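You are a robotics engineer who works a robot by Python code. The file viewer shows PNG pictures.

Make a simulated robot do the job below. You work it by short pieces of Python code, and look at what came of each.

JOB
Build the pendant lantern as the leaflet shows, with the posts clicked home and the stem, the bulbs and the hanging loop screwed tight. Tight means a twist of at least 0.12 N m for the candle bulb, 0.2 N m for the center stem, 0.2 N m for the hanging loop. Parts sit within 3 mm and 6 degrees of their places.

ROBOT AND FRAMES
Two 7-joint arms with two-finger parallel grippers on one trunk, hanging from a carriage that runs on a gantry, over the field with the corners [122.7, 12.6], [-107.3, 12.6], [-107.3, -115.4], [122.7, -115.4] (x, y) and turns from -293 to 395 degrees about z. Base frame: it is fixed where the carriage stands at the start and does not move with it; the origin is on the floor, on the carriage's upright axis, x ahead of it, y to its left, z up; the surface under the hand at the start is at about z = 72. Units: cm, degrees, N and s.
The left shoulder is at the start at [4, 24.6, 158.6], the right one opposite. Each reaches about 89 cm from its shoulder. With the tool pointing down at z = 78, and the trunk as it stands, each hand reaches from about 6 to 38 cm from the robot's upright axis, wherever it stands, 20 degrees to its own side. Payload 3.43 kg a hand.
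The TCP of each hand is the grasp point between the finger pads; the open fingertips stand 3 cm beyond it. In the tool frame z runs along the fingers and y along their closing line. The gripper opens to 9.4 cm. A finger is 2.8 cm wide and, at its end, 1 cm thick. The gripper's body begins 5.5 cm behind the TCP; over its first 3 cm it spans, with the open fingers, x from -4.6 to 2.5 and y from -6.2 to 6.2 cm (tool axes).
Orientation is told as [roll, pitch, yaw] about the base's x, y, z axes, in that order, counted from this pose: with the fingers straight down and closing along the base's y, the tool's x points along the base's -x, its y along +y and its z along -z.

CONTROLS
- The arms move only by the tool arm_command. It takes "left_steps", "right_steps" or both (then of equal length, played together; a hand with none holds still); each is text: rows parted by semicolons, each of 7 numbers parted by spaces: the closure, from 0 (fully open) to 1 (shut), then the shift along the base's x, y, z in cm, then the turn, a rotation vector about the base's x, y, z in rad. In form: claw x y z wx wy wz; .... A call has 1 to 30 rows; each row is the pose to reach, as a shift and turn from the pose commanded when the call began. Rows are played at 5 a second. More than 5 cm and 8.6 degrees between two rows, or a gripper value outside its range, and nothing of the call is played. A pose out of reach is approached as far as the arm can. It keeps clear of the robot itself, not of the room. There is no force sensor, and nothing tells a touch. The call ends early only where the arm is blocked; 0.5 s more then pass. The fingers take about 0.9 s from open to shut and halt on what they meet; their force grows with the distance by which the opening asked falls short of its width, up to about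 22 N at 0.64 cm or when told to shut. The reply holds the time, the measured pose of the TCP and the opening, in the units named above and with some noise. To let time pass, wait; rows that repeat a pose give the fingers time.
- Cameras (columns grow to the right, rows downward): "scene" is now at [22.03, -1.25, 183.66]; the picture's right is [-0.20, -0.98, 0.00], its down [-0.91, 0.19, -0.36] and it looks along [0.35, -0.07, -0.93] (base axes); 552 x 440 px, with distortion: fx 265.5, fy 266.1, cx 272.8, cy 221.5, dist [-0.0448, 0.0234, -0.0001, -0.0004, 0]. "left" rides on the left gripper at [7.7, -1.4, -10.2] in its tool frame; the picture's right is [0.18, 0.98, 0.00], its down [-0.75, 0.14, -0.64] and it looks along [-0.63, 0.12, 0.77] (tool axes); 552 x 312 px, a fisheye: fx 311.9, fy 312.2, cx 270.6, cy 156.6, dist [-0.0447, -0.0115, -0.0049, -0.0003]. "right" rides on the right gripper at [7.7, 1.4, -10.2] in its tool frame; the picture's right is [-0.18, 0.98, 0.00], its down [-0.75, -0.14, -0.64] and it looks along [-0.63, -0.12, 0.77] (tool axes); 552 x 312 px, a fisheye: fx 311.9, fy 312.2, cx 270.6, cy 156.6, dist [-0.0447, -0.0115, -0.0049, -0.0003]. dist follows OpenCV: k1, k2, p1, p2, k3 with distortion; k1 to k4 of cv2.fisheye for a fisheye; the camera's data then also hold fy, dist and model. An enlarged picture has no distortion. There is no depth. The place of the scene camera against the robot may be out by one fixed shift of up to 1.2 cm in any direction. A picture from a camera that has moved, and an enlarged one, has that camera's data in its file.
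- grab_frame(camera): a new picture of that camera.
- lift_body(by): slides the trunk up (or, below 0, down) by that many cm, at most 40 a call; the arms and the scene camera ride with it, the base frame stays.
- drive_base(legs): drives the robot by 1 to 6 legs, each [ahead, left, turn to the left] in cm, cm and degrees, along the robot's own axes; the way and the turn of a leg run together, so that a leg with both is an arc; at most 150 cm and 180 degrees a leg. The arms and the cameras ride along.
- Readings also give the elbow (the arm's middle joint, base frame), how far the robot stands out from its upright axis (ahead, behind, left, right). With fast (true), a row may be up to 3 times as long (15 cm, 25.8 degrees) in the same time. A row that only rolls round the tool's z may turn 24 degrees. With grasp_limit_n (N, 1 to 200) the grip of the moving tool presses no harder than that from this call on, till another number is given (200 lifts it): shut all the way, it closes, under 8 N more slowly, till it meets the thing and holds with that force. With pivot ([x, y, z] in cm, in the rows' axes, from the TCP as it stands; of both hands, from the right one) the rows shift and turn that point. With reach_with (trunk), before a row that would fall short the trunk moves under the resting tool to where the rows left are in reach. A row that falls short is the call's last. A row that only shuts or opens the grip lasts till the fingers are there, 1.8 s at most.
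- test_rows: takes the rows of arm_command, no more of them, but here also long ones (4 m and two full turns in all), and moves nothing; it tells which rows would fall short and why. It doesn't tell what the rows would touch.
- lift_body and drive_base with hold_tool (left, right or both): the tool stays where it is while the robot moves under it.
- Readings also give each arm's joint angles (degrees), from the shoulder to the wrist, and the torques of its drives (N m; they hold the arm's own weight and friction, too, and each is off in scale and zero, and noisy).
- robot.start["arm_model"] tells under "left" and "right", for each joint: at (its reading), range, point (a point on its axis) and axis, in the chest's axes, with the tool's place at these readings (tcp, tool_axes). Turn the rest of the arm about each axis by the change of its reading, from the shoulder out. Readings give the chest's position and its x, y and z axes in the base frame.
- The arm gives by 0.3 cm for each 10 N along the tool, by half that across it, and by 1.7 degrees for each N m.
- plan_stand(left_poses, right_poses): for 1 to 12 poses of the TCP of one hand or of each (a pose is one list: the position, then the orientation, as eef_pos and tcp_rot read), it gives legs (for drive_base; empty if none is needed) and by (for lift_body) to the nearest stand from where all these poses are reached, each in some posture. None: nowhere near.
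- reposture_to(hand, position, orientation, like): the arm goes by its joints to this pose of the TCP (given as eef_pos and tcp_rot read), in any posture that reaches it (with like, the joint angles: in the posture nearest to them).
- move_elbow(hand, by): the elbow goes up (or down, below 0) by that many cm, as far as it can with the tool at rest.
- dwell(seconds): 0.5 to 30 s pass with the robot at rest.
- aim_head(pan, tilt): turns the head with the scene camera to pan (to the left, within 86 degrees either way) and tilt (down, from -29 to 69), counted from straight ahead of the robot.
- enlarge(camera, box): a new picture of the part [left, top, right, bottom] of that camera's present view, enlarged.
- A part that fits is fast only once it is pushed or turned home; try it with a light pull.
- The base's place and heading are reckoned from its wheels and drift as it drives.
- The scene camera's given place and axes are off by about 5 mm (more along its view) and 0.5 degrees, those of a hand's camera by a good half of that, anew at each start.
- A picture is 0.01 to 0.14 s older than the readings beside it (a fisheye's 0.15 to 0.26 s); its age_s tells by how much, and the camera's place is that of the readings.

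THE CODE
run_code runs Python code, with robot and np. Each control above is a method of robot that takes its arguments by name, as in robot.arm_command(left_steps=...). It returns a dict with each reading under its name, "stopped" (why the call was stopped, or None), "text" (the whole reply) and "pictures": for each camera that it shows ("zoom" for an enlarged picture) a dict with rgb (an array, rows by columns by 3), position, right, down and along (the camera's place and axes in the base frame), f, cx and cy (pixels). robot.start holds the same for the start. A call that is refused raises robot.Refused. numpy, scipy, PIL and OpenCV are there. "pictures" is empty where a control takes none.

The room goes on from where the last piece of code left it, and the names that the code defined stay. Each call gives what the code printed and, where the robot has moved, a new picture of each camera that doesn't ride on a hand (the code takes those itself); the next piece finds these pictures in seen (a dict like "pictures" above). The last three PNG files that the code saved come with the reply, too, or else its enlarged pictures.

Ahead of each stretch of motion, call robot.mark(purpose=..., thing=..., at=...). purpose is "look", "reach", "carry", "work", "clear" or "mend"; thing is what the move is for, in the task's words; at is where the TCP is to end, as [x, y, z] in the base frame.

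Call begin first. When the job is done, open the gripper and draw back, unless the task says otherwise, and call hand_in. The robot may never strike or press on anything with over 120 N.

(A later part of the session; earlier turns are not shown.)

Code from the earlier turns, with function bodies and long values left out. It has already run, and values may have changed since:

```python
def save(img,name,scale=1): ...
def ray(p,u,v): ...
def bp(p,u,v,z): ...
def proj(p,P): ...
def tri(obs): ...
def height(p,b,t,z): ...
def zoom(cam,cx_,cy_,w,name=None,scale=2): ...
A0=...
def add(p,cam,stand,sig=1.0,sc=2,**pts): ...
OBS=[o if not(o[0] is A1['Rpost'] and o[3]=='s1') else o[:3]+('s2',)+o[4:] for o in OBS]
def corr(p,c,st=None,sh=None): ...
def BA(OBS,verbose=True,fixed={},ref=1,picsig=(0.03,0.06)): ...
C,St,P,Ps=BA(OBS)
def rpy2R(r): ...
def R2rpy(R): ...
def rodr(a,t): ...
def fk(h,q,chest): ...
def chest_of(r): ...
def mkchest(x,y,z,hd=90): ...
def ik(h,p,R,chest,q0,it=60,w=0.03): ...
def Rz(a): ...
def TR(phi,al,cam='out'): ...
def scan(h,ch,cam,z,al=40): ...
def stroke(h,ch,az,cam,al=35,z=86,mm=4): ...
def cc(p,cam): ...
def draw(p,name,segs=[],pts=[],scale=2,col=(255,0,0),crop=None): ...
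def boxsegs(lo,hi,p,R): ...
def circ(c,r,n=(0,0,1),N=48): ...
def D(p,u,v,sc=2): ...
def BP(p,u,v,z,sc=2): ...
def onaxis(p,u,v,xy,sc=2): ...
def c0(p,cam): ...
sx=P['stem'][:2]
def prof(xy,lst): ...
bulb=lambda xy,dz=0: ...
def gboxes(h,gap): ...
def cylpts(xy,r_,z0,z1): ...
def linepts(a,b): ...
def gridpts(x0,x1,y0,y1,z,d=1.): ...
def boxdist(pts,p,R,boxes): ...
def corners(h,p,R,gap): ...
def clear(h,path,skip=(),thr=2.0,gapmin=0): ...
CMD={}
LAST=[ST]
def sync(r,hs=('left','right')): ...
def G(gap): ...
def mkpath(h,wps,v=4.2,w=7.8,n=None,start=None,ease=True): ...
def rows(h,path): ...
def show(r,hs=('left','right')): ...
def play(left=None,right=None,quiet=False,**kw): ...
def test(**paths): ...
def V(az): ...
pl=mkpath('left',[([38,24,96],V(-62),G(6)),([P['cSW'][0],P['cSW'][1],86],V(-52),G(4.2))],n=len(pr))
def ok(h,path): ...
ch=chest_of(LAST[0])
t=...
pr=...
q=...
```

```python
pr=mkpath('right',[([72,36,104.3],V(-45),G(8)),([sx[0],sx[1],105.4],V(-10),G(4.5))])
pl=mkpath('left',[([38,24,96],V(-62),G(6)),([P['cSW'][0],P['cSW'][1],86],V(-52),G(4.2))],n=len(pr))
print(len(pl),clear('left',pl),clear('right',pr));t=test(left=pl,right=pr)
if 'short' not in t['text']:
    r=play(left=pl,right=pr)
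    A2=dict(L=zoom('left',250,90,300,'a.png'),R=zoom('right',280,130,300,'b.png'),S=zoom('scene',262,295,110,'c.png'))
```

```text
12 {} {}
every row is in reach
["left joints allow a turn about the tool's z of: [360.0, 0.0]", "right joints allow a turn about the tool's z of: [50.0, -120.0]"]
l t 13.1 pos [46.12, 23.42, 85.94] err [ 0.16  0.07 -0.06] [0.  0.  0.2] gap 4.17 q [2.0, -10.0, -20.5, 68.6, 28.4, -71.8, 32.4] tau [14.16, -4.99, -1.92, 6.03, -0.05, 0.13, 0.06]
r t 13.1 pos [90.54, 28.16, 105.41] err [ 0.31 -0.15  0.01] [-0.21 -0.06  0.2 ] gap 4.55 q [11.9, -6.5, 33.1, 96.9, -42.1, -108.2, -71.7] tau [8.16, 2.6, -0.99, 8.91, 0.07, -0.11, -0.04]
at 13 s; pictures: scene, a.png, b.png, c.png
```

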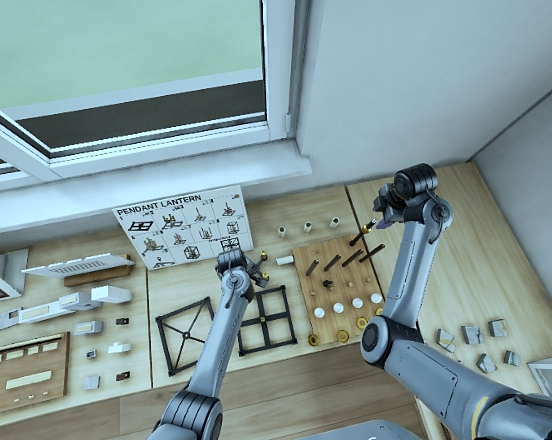

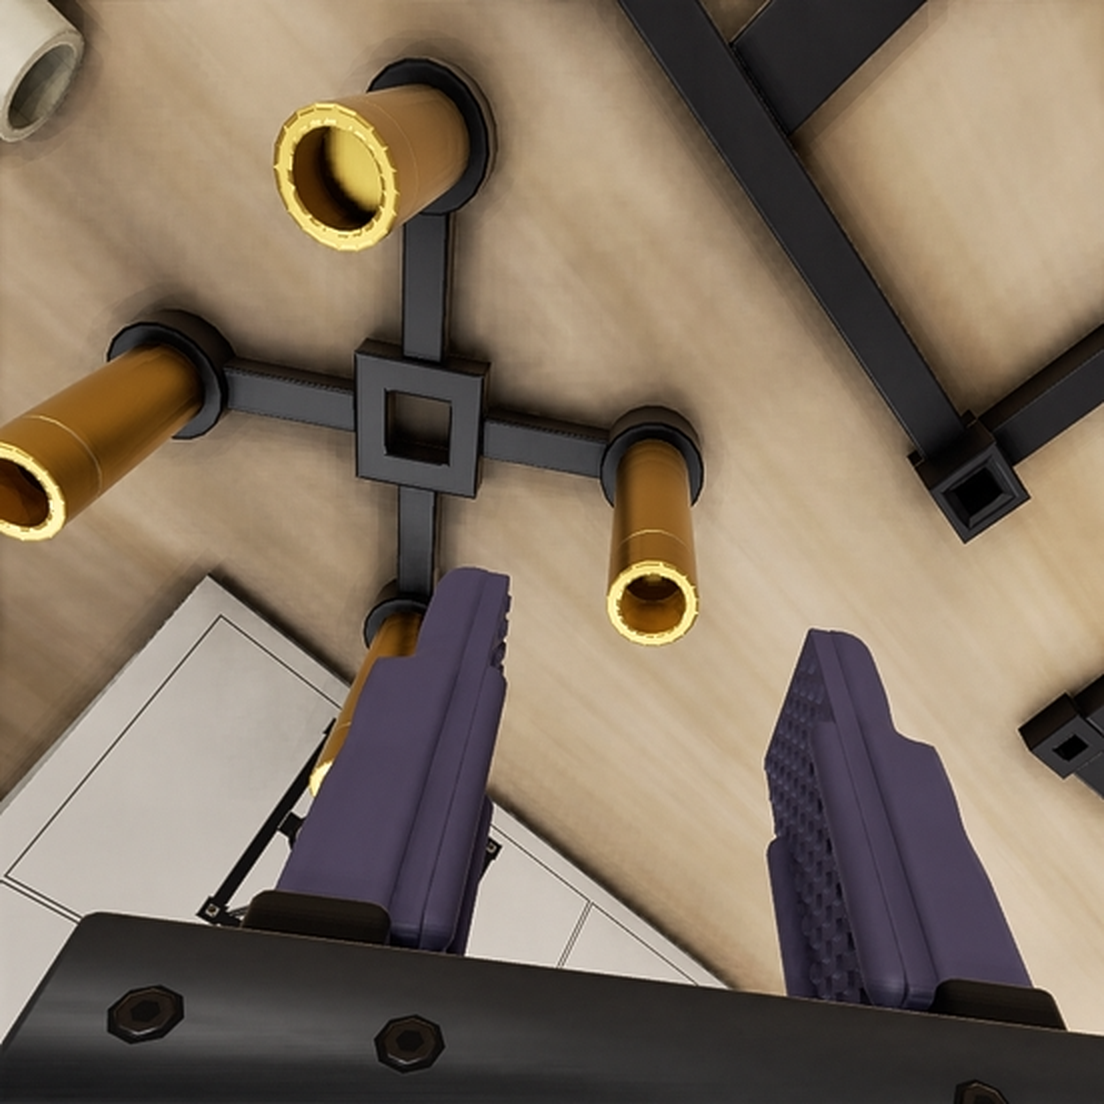

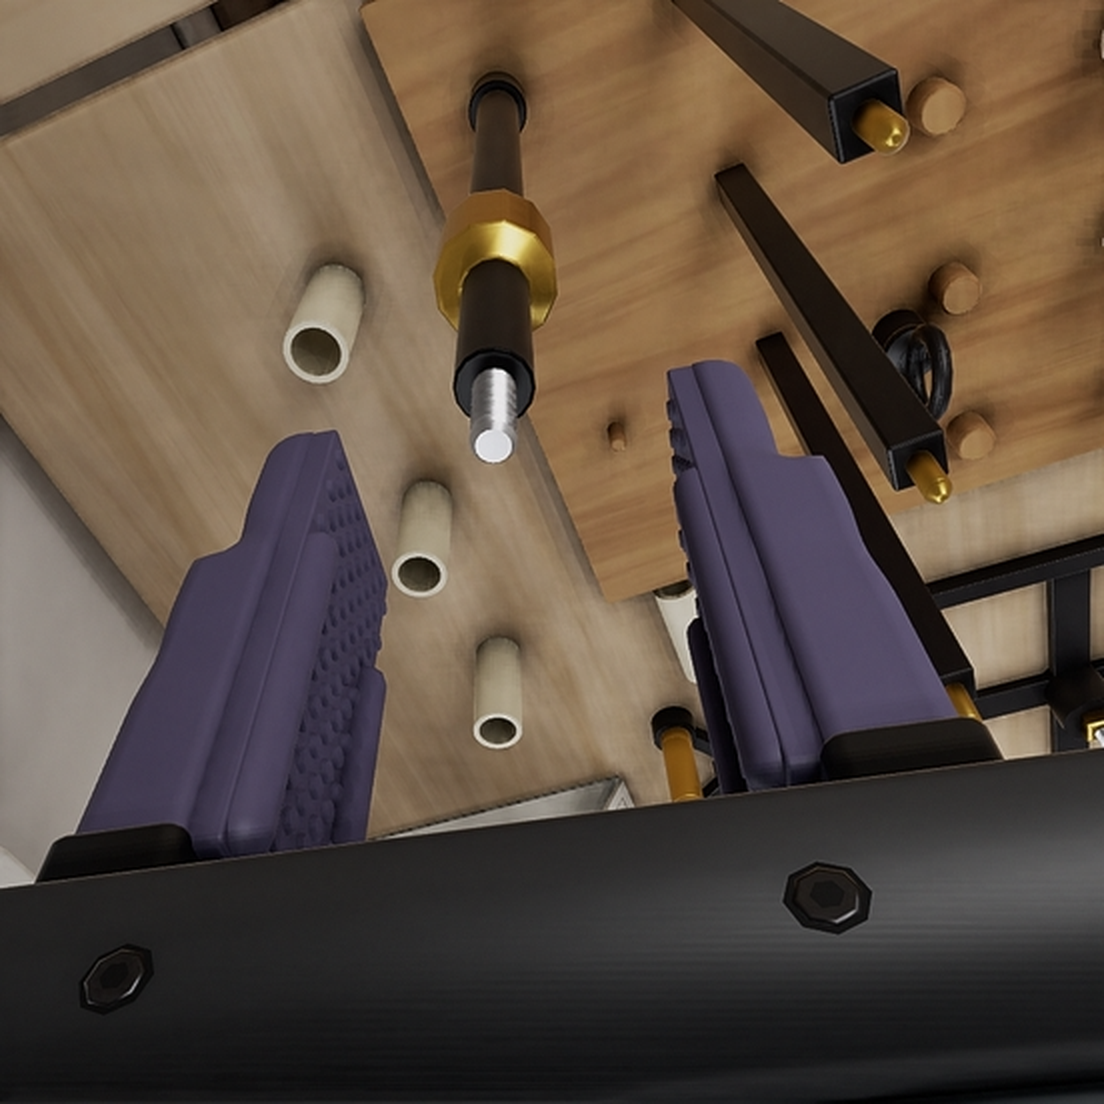

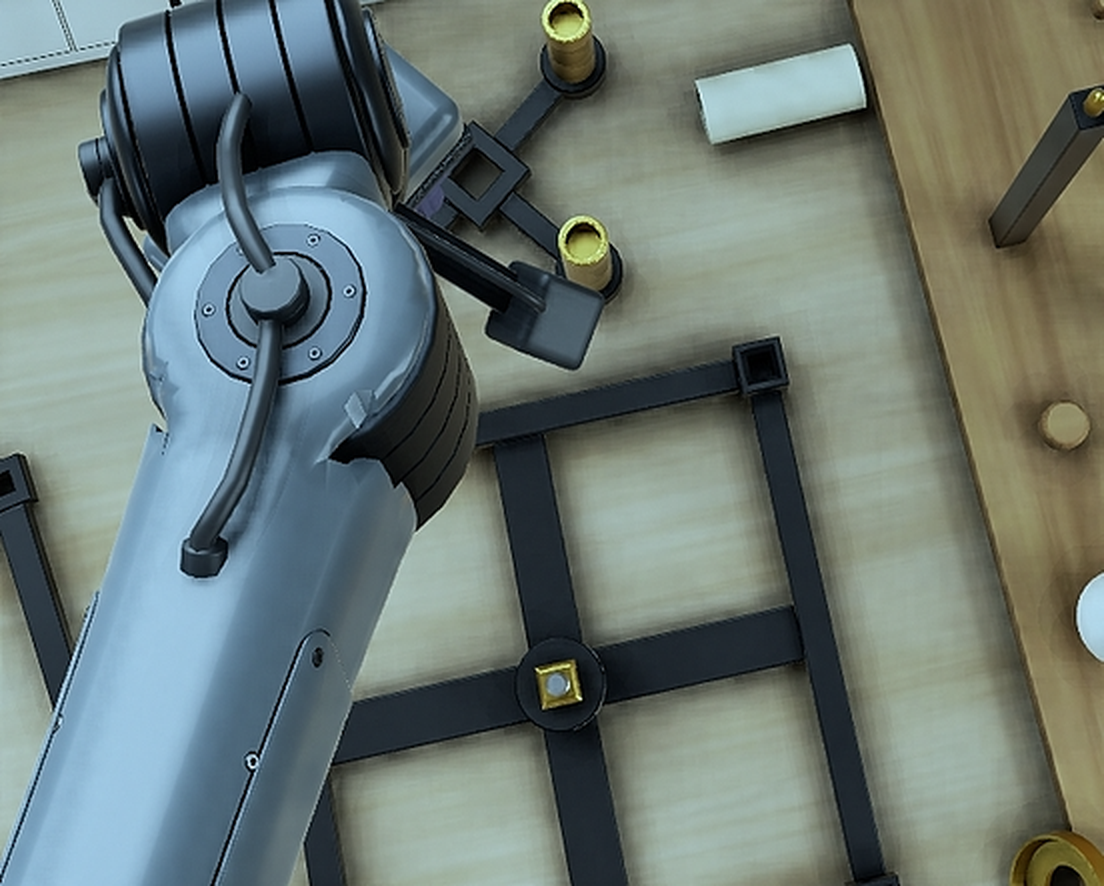

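```python
A2.update(cups=zoom('scene',338,320,92,'a.png'),posts=zoom('scene',340,258,96,'b.png'),slv=zoom('scene',305,243,84,'c.png'))
```

```text
at 13 s; pictures: a.png, b.png, c.png
```

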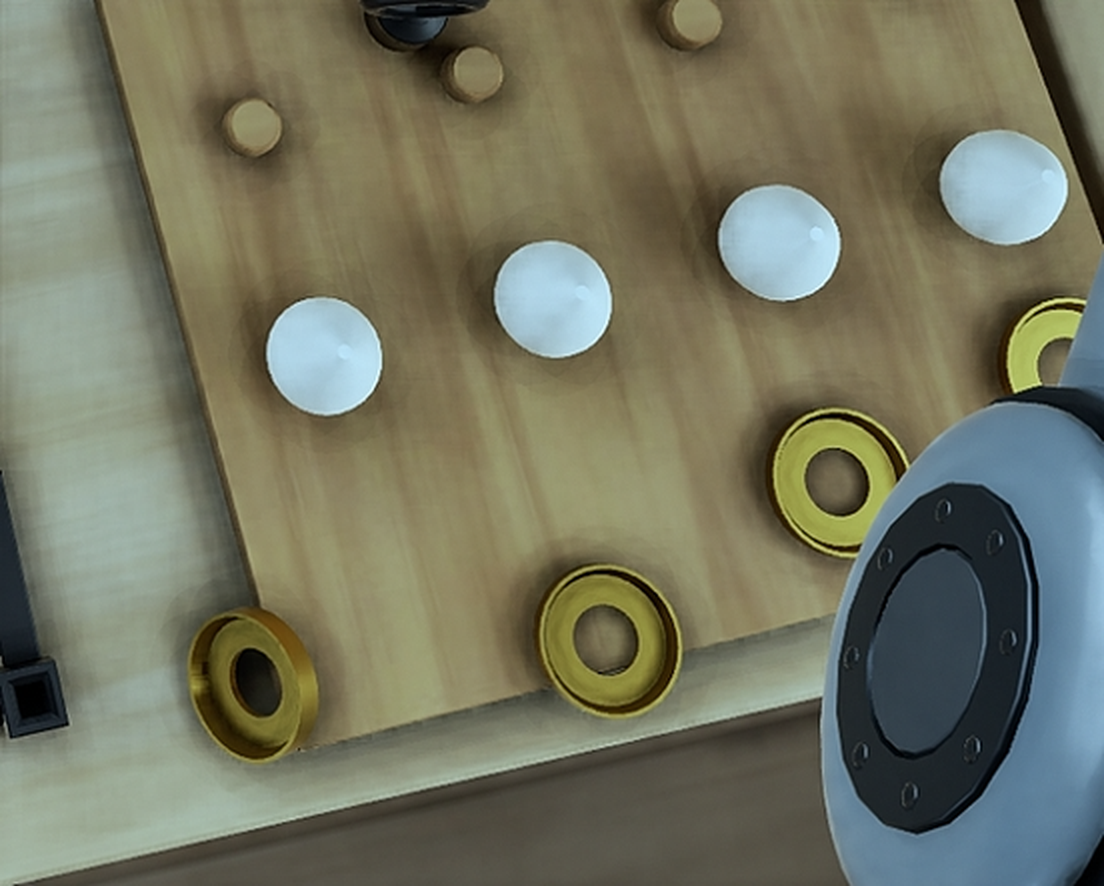

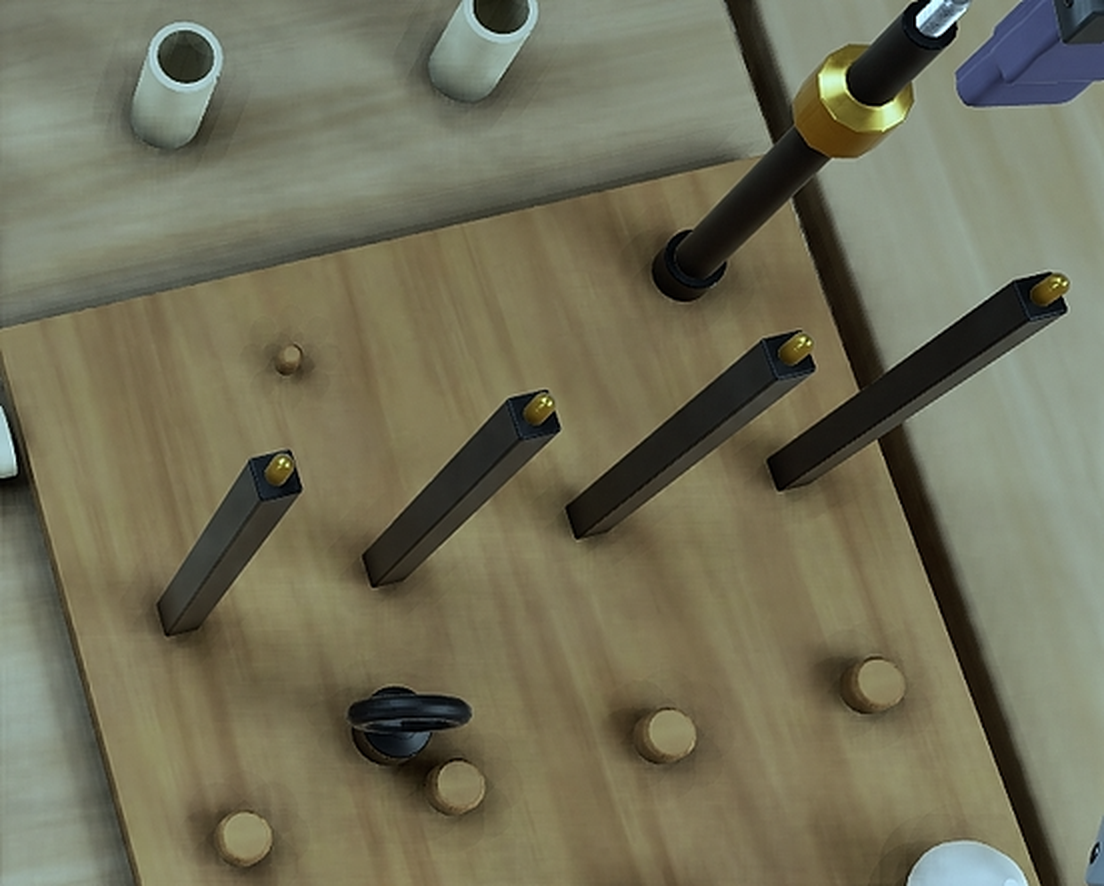

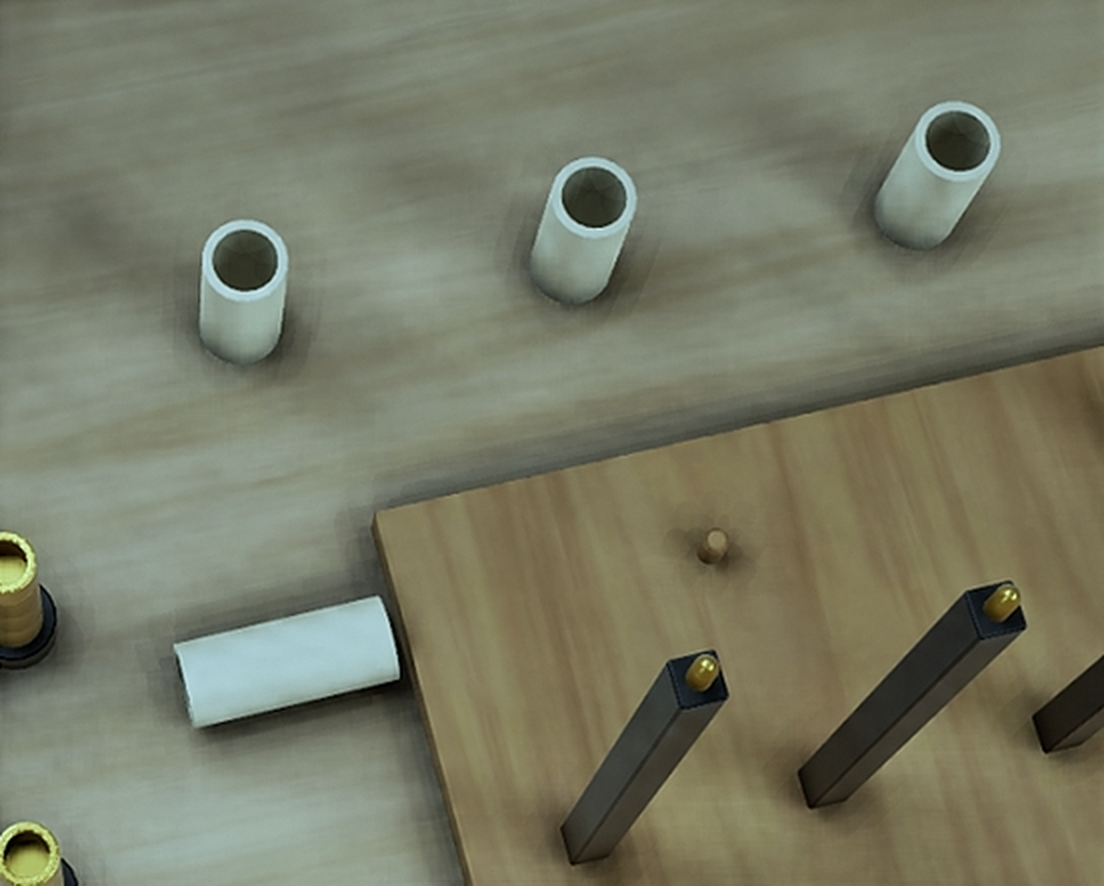

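```python
add(A2['L'],'left',2,cSE=(337,177),cSW=(653,603),hub=(418,429),bNW=(980,492),tNE=(1070,745))
add(A2['R'],'right',2,stem=(493,444),s3=(316,348),s2=(420,573),s1=(498,730),p4=(895,139),p3=(937,492),g4=(937,111),g3=(957,294),g2=(972,441),g0=(618,441))
add(A2['S'],'scene',2,cNE=(567,17),cSE=(584,241),hub=(478,173),bNE=(761,363),stud=(557,684),g1=(1065,424))
add(A2['cups'],'scene',2,g1=(254,126),g2=(476,73),g3=(695,22),b1=(343,352),b2=(582,292),b3=(817,234),b4=(1047,176))
add(A2['posts'],'scene',2,s2=(185,56),p1=(284,461),p2=(546,402),p3=(803,342),p4=(1060,282),g1=(245,837),g2=(459,786),g3=(669,733),g4=(878,682),g0=(291,354))
add(A2['slv'],'scene',2,s1=(245,260),s2=(594,197),s3=(957,140),g0=(715,540),p1=(707,664),p2=(1009,594),cSE=(29,852))
C,St,P,Ps=BA(OBS,ref=2,picsig=(0.05,0.08))
for n in P:print(n,P[n],Ps[n])
```

```text
rms 8.385251048409431
scene [ 0.01  0.16  0.12 -0.61 -0.43 -0.07] [0.22 0.23 0.48 0.09 0.12 0.14]
left [ 0.07 -0.04 -0.37  0.06  0.09 -0.03] [0.16 0.14 0.19 0.16 0.13 0.14]
right [ 0.07  0.13  0.45  0.13 -0.12  0.23] [0.12 0.14 0.18 0.13 0.12 0.13]
sh [-0.46  0.56 -0.28] [0.14 0.15 0.49]
{0: array([ 0.16, -0.2 ,  0.04]), 1: array([ 0.1 ,  0.07, -0.05])}
[(('scene', 0, 'g3'), [0.1, -3.2]), (('scene', 0, 'b1'), [-2.4, 0.2]), (('scene', 1, 'g4'), [-2.8, -0.8]), (('scene', 1, 'g4'), [-3.0, -0.5]), (('right', 1, 'g3'), [-4.1, 0.1]), (('right', 1, 'g4'), [-4.7, -0.2]), (('left', 0, 'bNE'), [-2.3, -0.1]), (('right', 2, 'g4'), [-0.7, -104.4]), (('right', 2, 'g3'), [-0.4, -81.7]), (('right', 2, 'g2'), [0.3, -62.5]), (('scene', 2, 'g2'), [-2.7, 0.1]), (('scene', 2, 'p3'), [2.1, -0.9]), (('scene', 2, 'g2'), [-2.6, -0.1])]
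b1 [70.36  5.89 80.02] [0.16 0.16 0.28]
b2 [77.52  6.04 80.09] [0.17 0.16 0.29]
b3 [84.72  6.14 80.03] [0.18 0.16 0.28]
b4 [91.81  6.31 80.14] [0.17 0.16 0.26]
bNE [59.7  17.42 74.39] [0.14 0.14 0.25]
bNW [40.74 17.45 74.35] [0.18 0.17 0.23]
bSE [59.66 -1.49 74.23] [0.18 0.18 0.38]
bSW [40.72 -1.52 74.45] [0.2  0.2  0.37]
cNE [55.12 30.53 80.09] [0.14 0.14 0.24]
cNW [46.98 31.53 80.08] [0.16 0.15 0.26]
cSE [54.14 22.41 80.11] [0.14 0.14 0.23]
cSW [45.98 23.39 80.12] [0.16 0.15 0.22]
g0 [75.97 28.1  74.78] [0.13 0.13 0.29]
g1 [70.16 12.88 75.21] [0.15 0.14 0.33]
g2 [77.   12.95 76.16] [0.17 0.14 0.3 ]
g3 [84.24 13.04 76.17] [0.16 0.14 0.27]
g4 [91.26 13.18 76.26] [0.17 0.14 0.28]
hub [50.56 26.84 73.44] [0.15 0.15 0.3 ]
p1 [70.11 20.47 97.57] [0.14 0.13 0.24]
p2 [77.25 20.54 97.71] [0.13 0.12 0.21]
p3 [84.55 20.7  97.62] [0.13 0.12 0.2 ]
p4 [91.68 20.79 97.7 ] [0.13 0.13 0.2 ]
s1 [63.92 38.51 78.2 ] [0.13 0.13 0.25]
s2 [74.49 38.29 78.22] [0.12 0.12 0.25]
s3 [85.68 37.84 77.99] [0.13 0.13 0.27]
stem [ 90.32  28.34 100.66] [0.12 0.12 0.2 ]
stud [50.19  7.91 78.13] [0.17 0.17 0.33]
tNE [31.05 19.17 73.13] [0.2  0.18 0.25]
tNW [12.44 15.78 73.52] [0.26 0.24 0.38]
tSE [34.46  0.46 73.55] [0.21 0.21 0.33]
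tSW [15.84 -2.89 73.78] [0.27 0.25 0.38]
thub [23.41  8.08 77.76] [0.23 0.22 0.35]
at 13 s; pictures: none, as the robot has not moved
```

```python
mp={'g4':'g3','g3':'g2','g2':'g1'}
OBS=[o if not(o[0] is A2['R'] and o[3] in mp) else o[:3]+(mp[o[3]],)+o[4:] for o in OBS]
C,St,P,Ps=BA(OBS,ref=2,picsig=(0.05,0.08))
for n in P:print(n,P[n],end='; ')
La=cc(A2['L'],'left')
hc=[BP(La,*uv,P['hub'][2]) for uv in[(357,354),(486,377),(474,497),(356,474)]];hh=[BP(La,*uv,P['hub'][2]) for uv in[(386,390),(452,402),(448,466),(385,454)]]
print();print(np.array(hc),np.array(hh));print([np.linalg.norm(hh[i]-hh[i-1]).round(2) for i in range(4)],[np.degrees(np.arctan2(*(hc[i]-hc[i-1])[1::-1])).round(1) for i in range(4)])
d=P['cNE']-P['cSW'];d2=P['cNW']-P['cSE'];print(np.degrees(np.arctan2(d[1],d[0])),np.degrees(np.arctan2(d2[1],d2[0])),np.linalg.norm(d),np.linalg.norm(d2))
Sa=cc(A2['S'],'scene');pg=[BP(Sa,*uv,76) for uv in[(536,666),(576,659),(582,701),(542,708)]];print(np.array(pg),[np.linalg.norm(pg[i]-pg[i-1]).round(2) for i in range(4)])
```

```text
rms 0.46045437489314994
scene [-0.13  0.08  0.15 -0.6  -0.38 -0.12] [0.21 0.23 0.48 0.09 0.11 0.14]
left [ 0.05 -0.03 -0.36  0.    0.05 -0.05] [0.16 0.14 0.19 0.16 0.13 0.14]
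right [-0.02  0.12  0.47 -0.03 -0.01  0.29] [0.11 0.14 0.18 0.12 0.12 0.13]
sh [-0.44  0.47 -0.23] [0.14 0.15 0.49]
{0: array([ 0.08, -0.12,  0.02]), 1: array([ 0.05,  0.06, -0.05])}
[(('scene', 0, 'b1'), [-2.4, 0.4]), (('right', 1, 's2'), [-2.0, -0.1]), (('left', 0, 'bNE'), [-2.1, -0.1])]
b1 [70.4   5.96 79.89]; b2 [77.62  6.12 79.88]; b3 [84.85  6.22 79.81]; b4 [91.96  6.4  79.93]; bNE [59.71 17.49 74.39]; bNW [40.74 17.51 74.35]; bSE [59.67 -1.45 74.25]; bSW [40.72 -1.47 74.4 ]; cNE [55.11 30.58 80.15]; cNW [46.98 31.59 80.09]; cSE [54.14 22.46 80.13]; cSW [45.97 23.44 80.13]; g0 [75.93 28.12 75.05]; g1 [70.23 12.97 75.02]; g2 [77.44 13.09 75.08]; g3 [84.65 13.27 75.05]; g4 [91.92 13.43 74.97]; hub [50.55 26.9  73.46]; p1 [70.11 20.53 97.57]; p2 [77.27 20.61 97.69]; p3 [84.51 20.76 97.66]; p4 [91.65 20.86 97.73]; s1 [63.87 38.53 78.33]; s2 [74.47 38.33 78.32]; s3 [85.63 37.85 78.17]; stem [ 90.3   28.4  100.68]; stud [50.2   7.96 78.08]; tNE [31.05 19.23 73.13]; tNW [12.42 15.85 73.41]; tSE [34.45  0.51 73.48]; tSW [15.81 -2.84 73.68]; thub [23.4   8.14 77.7 ]; 
[[52.54 26.69 73.46]
 [50.26 24.83 73.46]
 [48.53 27.17 73.46]
 [50.85 28.94 73.46]] [[51.61 26.81 73.46]
 [50.41 25.85 73.46]
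 [49.48 27.07 73.46]
 [50.69 28.01 73.46]]
[np.float64(1.51), np.float64(1.54), np.float64(1.53), np.float64(1.53)] [np.float64(-53.1), np.float64(-140.8), np.float64(126.5), np.float64(37.4)]
37.99936705266635 128.1333009576753 11.59220201937284 11.59824573500433
[[49.54  8.64 76.  ]
 [50.97  8.58 76.  ]
 [50.91  7.17 76.  ]
 [49.48  7.23 76.  ]] [np.float64(1.42), np.float64(1.44), np.float64(1.42), np.float64(1.43)]
at 13 s; pictures: none, as the robot has not moved
```

```python
def err(h): return np.array(LAST[0][h+'_eef_pos'])-CMD[h][0]
def hold(h,c,n=1): return [(CMD[h][0].copy(),CMD[h][1],c)]*n
def pose(h,r=None): r=r or LAST[0];return np.array(r[h+'_eef_pos']),rpy2R(r[h+'_tcp_rot'])
for h in CMD: CMD[h][0]=CMD[h][0]+0.7*err(h)
robot.mark(purpose='reach',thing='candle cluster',at=[46,23.4,78.3])
pl=mkpath('left',[([*P['cSW'][:2],78.3],V(-52),G(4.0))],v=3);pl+=[(pl[-1][0],pl[-1][1],1.)]
print(clear('left',pl[:-1]))
r=play(left=pl)
A3=dict(L=zoom('left',220,110,220,'a.png'))
z=zoom('scene',262,320,40,'b.png')
```

```text
{'cSW': (1.1, 'f1', 3)}
["left joints allow a turn about the tool's z of: [360.0, 0.0]"]
l t 15.1 pos [46.0, 23.51, 78.31] err [0.03 0.07 0.01] [-0.02 -0.14 -0.1 ] gap 1.76 q [9.3, -10.0, -17.5, 46.5, 12.3, -57.8, 46.8] tau [14.39, -4.6, -1.3, 5.66, -0.22, -0.08, -0.03]
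at 15 s; pictures: scene, a.png, b.png
```

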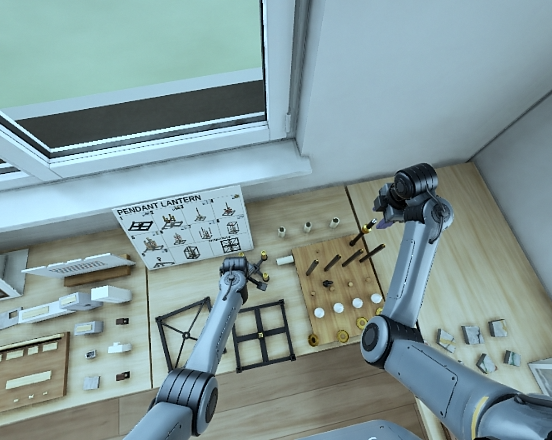

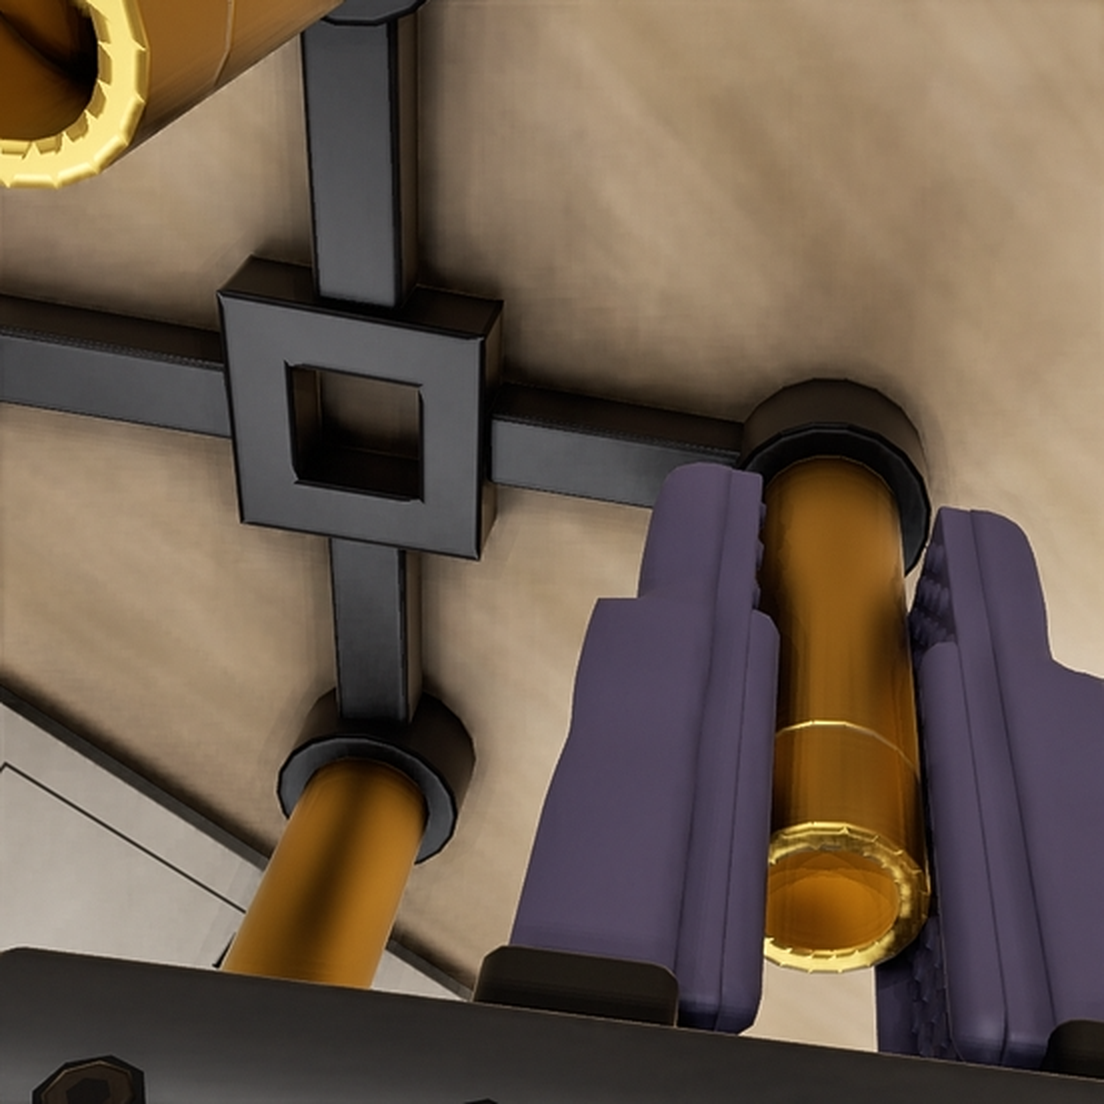

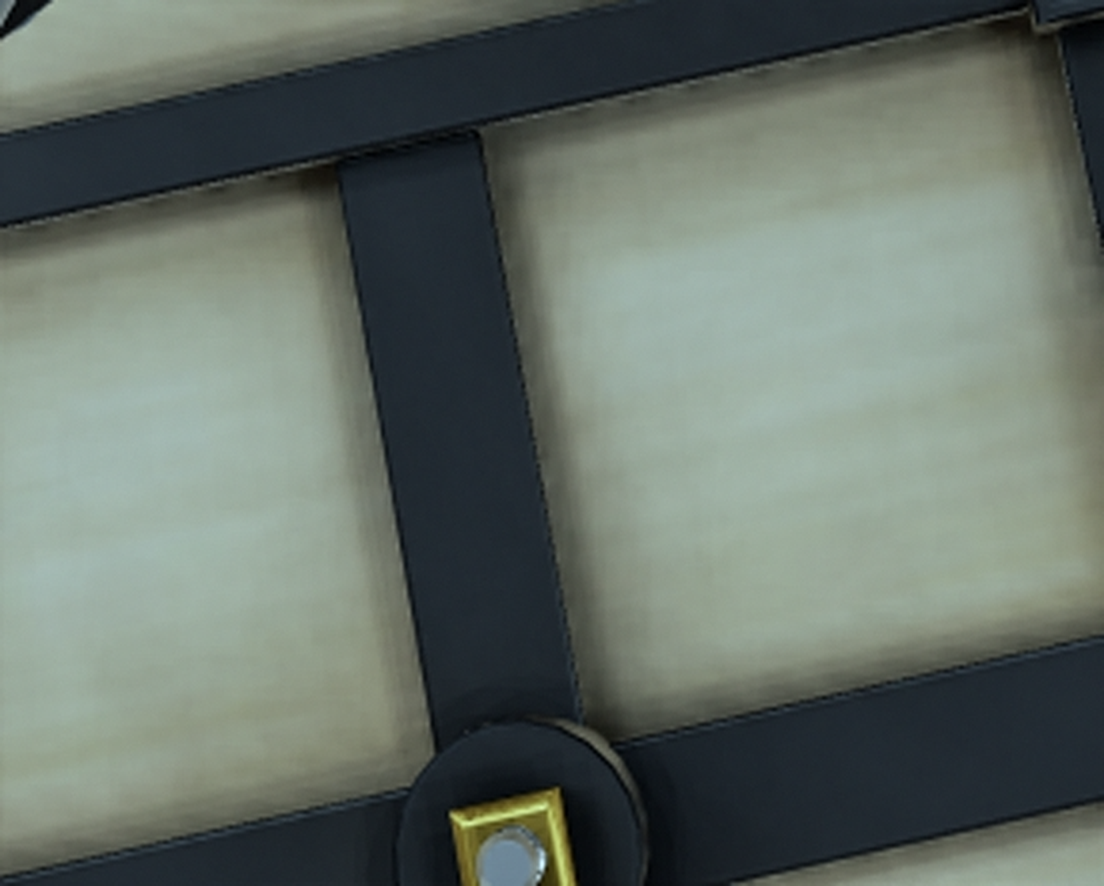

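```python
robot.mark(purpose='carry',thing='candle cluster',at=[44.4,8,81.3])
pl=mkpath('left',[([46,23,83.5],V(-54),1),([45.9,17,85.6],V(-76),1),([45.6,10,85.4],V(-90),1)])
print(ok('left',pl));r=play(left=pl)
A4=dict(L=zoom('left',200,90,220,'a.png'),W=zoom('left',250,60,400,'b.png'),S=zoom('scene',265,330,100,'c.png'))
```

```text
every row is in reach
["left joints allow a turn about the tool's z of: [350.0, -80.0]"]
l t 17.0 pos [45.44, 10.02, 85.47] err [-0.16  0.02  0.07] [0.3 0.1 0.1] gap 1.76 q [-13.9, 7.5, -35.2, 89.3, 7.5, -73.4, 29.1] tau [6.35, -3.49, -0.85, 7.78, -0.06, 0.13, 0.15]
at 17 s; pictures: scene, a.png, b.png, c.png
```

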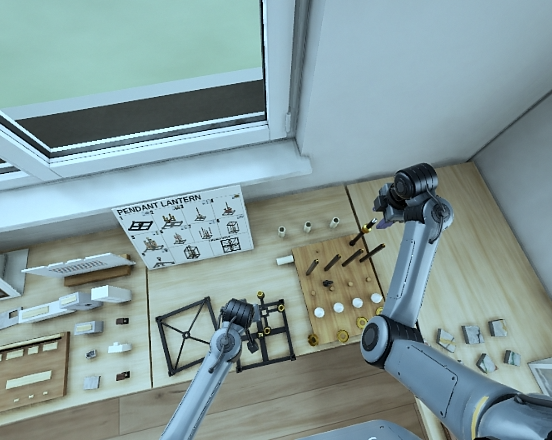

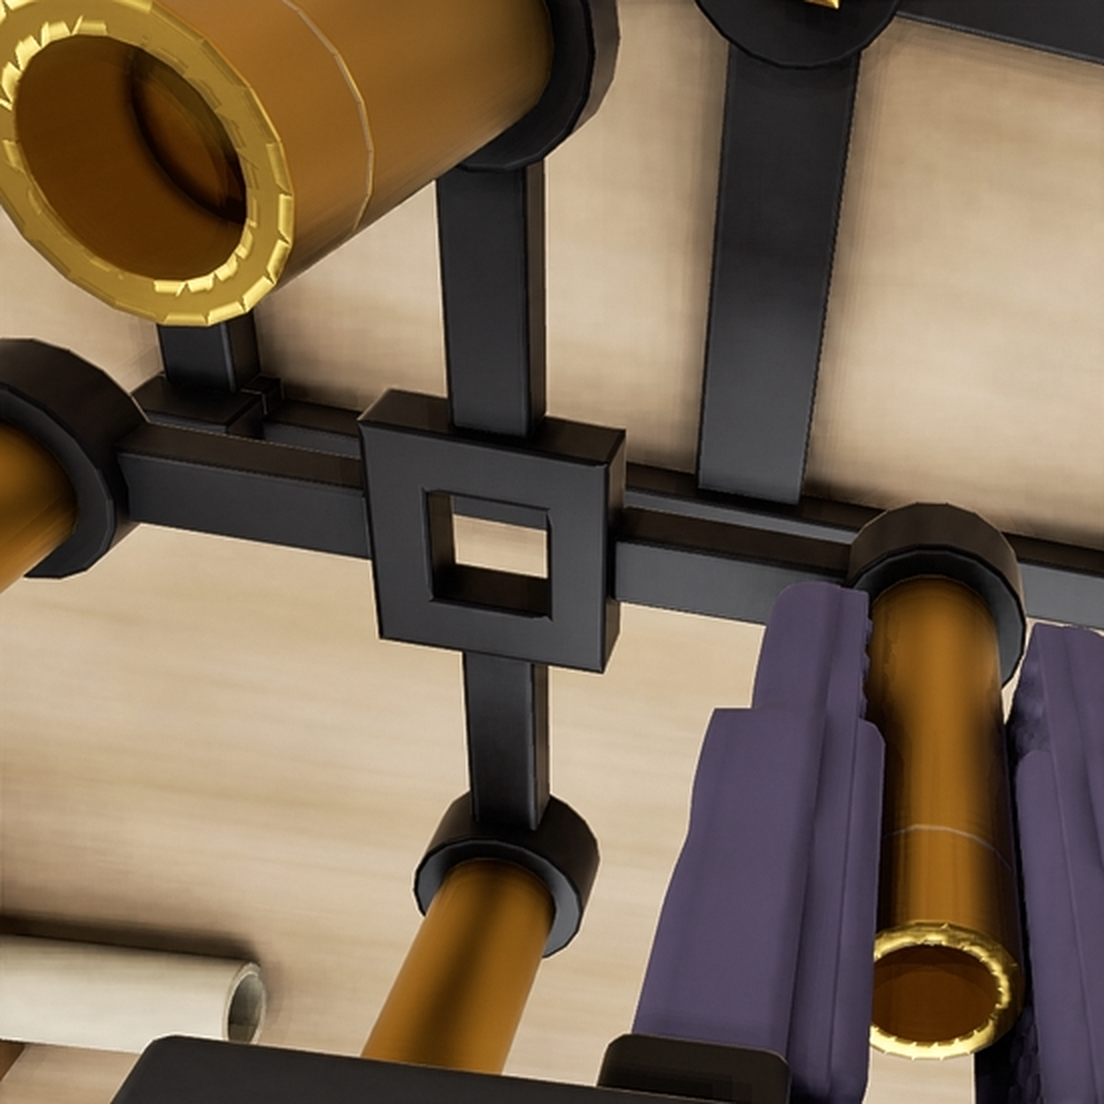

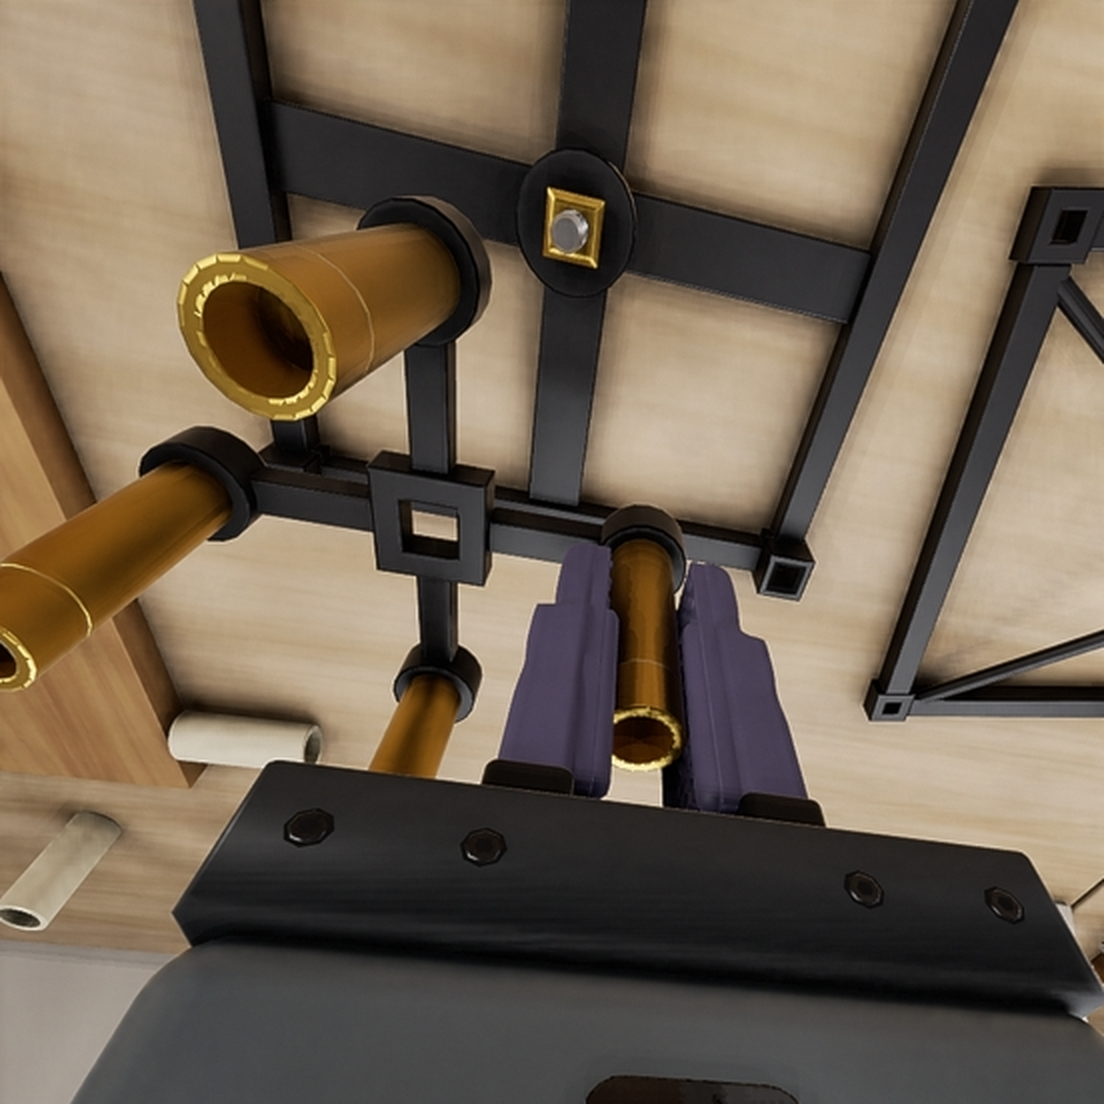

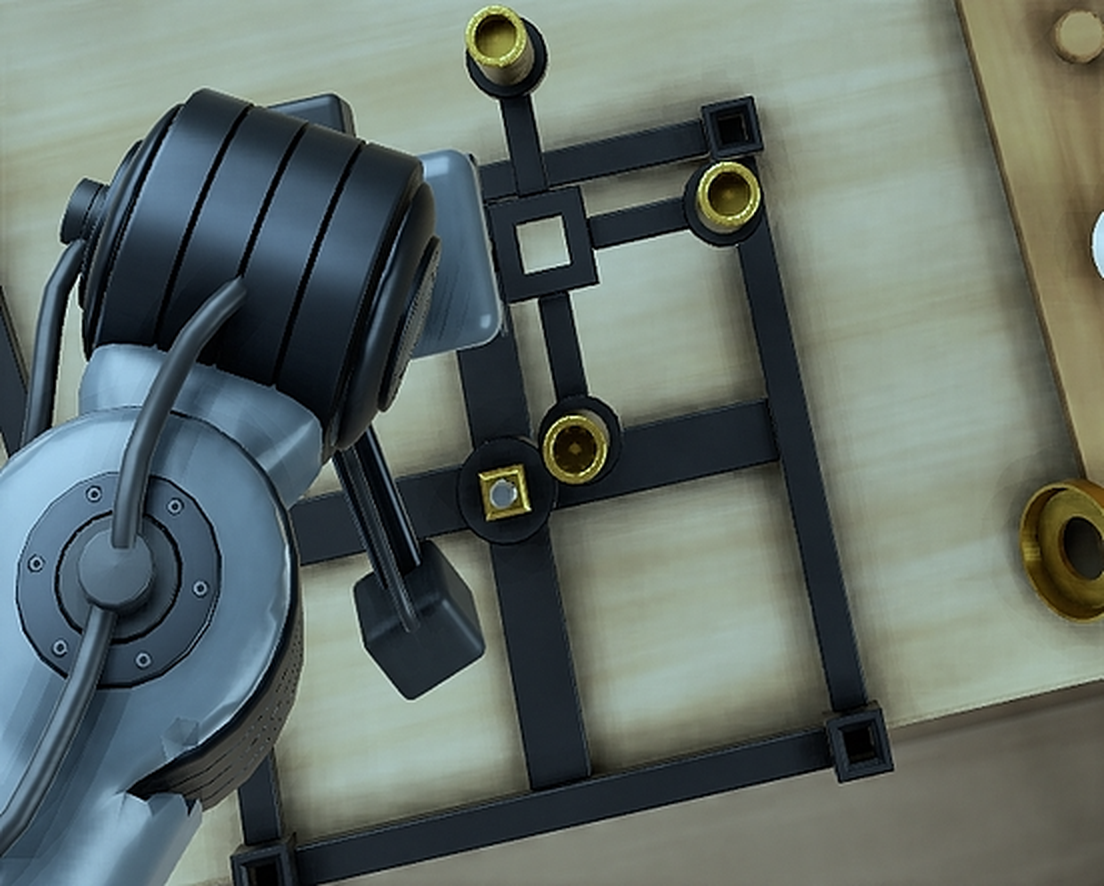

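```python
Sa=cc(A4['S'],'scene');La=cc(A4['W'],'left');Lb=cc(A4['L'],'left');Lc=cc(A3['L'],'left')
def T2(*ob): return tri([(p,(u+.5)/2-.5,(v+.5)/2-.5) for p,u,v in ob])
print('stud',T2((Sa,503,493),(La,567,233)))
print('hub',T2((Sa,542,243),(La,431,530)),T2((Sa,542,243),(Lb,488,554)))
print('S top',T2((Sa,575,449),(La,257,336)))
for n,uv in dict(NE=(733,125),SE=(860,742),SW=(262,876)).items():print(n,BP(Sa,*uv,74.35))
print('NW',BP(La,786,578,74.35),'tNE',BP(La,890,707,73.3),'tSE',BP(La,1070,226,73.3),P['tNE'],P['tSE'])
print(La['position'],Lc['position'])
for p_,uv in((Lc,(356,433)),(Lb,(488,554))):
    w=D(p_,*uv);print([np.dot(w,p_[k]).round(4) for k in('right','down','along')])
print(LAST[0]['text'])
z=zoom('scene',262,345,120,'a.png')
```

```text
stud (array([48.59,  3.13, 78.61]), array([0.06, 0.06]))
hub (array([51.26,  9.97, 80.73]), array([0.04, 0.04])) (array([51.28,  9.96, 80.77]), array([0.02, 0.02]))
S top (array([51.32,  4.14, 87.61]), array([0.05, 0.05]))
NE [58.15 12.56 74.35]
SE [58.01 -6.45 74.35]
SW [38.98 -6.27 74.35]
NW [39.12 12.85 74.35] tNE [31.26 19.3  73.3 ] tSE [34.47  0.64 73.3 ] [31.05 19.23 73.13] [34.45  0.51 73.48]
[47.07  1.92 95.88] [52.18 18.   88.54]
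[np.float64(-0.3185), np.float64(-0.2438), np.float64(0.9161)]
[np.float64(-0.3183), np.float64(-0.2433), np.float64(0.9162)]
time: 17.0
left_eef_pos: [45.44, 10.02, 85.47]
left_tcp_rot: [0.1, -0.3, 90.1]
left_finger_gap: 1.76
left_joint angles: [-13.9, 7.5, -35.2, 89.3, 7.5, -73.4, 29.1]
left_joint torques: [6.35, -3.49, -0.85, 7.78, -0.06, 0.13, 0.15]
left_elbow: [25.88, -17.5, 117.57]
right_eef_pos: [90.28, 28.24, 105.46]
right_tcp_rot: [0.2, 0.1, 170.2]
right_finger_gap: 4.55
right_joint angles: [12.0, -6.5, 33.2, 97.0, -42.1, -108.3, -71.8]
right_joint torques: [7.77, 2.28, -0.66, 9.39, 0.02, -0.02, -0.02]
right_elbow: [75.68, -2.58, 118.5]
left joints allow a turn about the tool's z of: [350.0, -80.0]
trunk travel left (down, up): [-66.4, 11.7]
robot x, y, heading: [53.42, -15.97, 89.5]
stands out: [49.7, 9.5, 34.6, 47.0]
chest position: [53.14, -16.09, 151.04]
chest axes: [[0.0064, 1.0, -0.0001], [-1.0, 0.0064, 0.0001], [0.0001, 0.0001, 1.0]]
head pan, tilt: [-11.8, 68.8]
at 17 s; pictures: a.png
```

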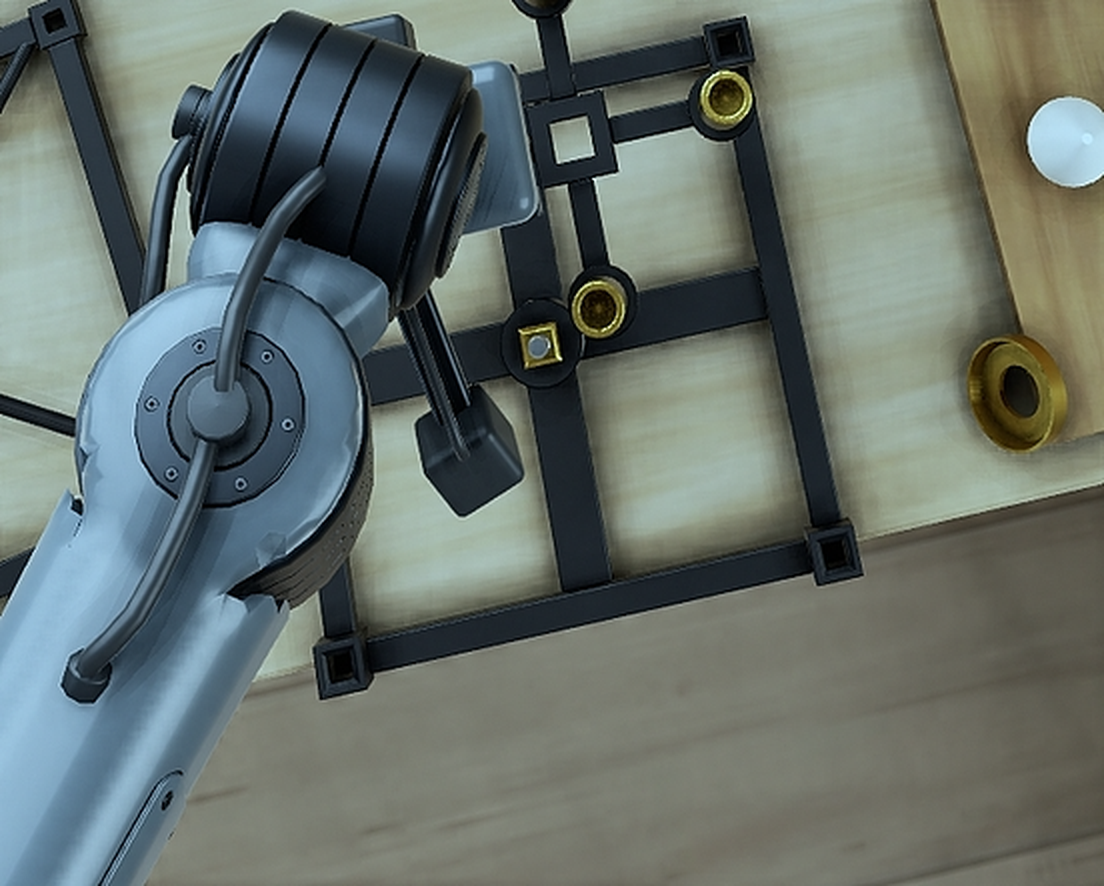

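```python
old=(P['bNE']+P['bNW']+P['bSE']+P['bSW'])/4;print(old)
B0b=c0(A0['base'],'scene')
for n,uv in dict(hubtop=(538,422),peg=(535,415),stud=(530,403)).items():print(n,onaxis(B0b,*uv,old))
print([T2((Sa,*a),(La,*b)) for a,b in(((478,474),(597,268)),((523,464),(543,257)),((531,511),(547,187)),((486,520),(605,198)))])
bc=np.array([48.58,3.15])
sg=prof(bc,[(75.4,1.5),(78.1,.37)])+[[[*(bc+Rz(-.5)[:2,:2]@np.array(d)*.71),76.2] for d in((1,1),(1,-1),(-1,-1),(-1,1),(1,1))]]
zz=cc(zoom('left',255,10,90),'left');draw(zz,'a.png',sg)
```

```text
[50.21  8.02 74.35]
hubtop [50.21  8.03 75.79]
peg [50.21  8.01 76.76]
stud [50.22  7.98 78.39]
[(array([47.87,  3.78, 77.61]), array([0.05, 0.05])), (array([49.26,  3.8 , 77.21]), array([0.09, 0.09])), (array([49.27,  2.42, 77.18]), array([0.09, 0.09])), (array([47.87,  2.41, 77.38]), array([0.03, 0.03]))]
at 17 s; pictures: a.png
```

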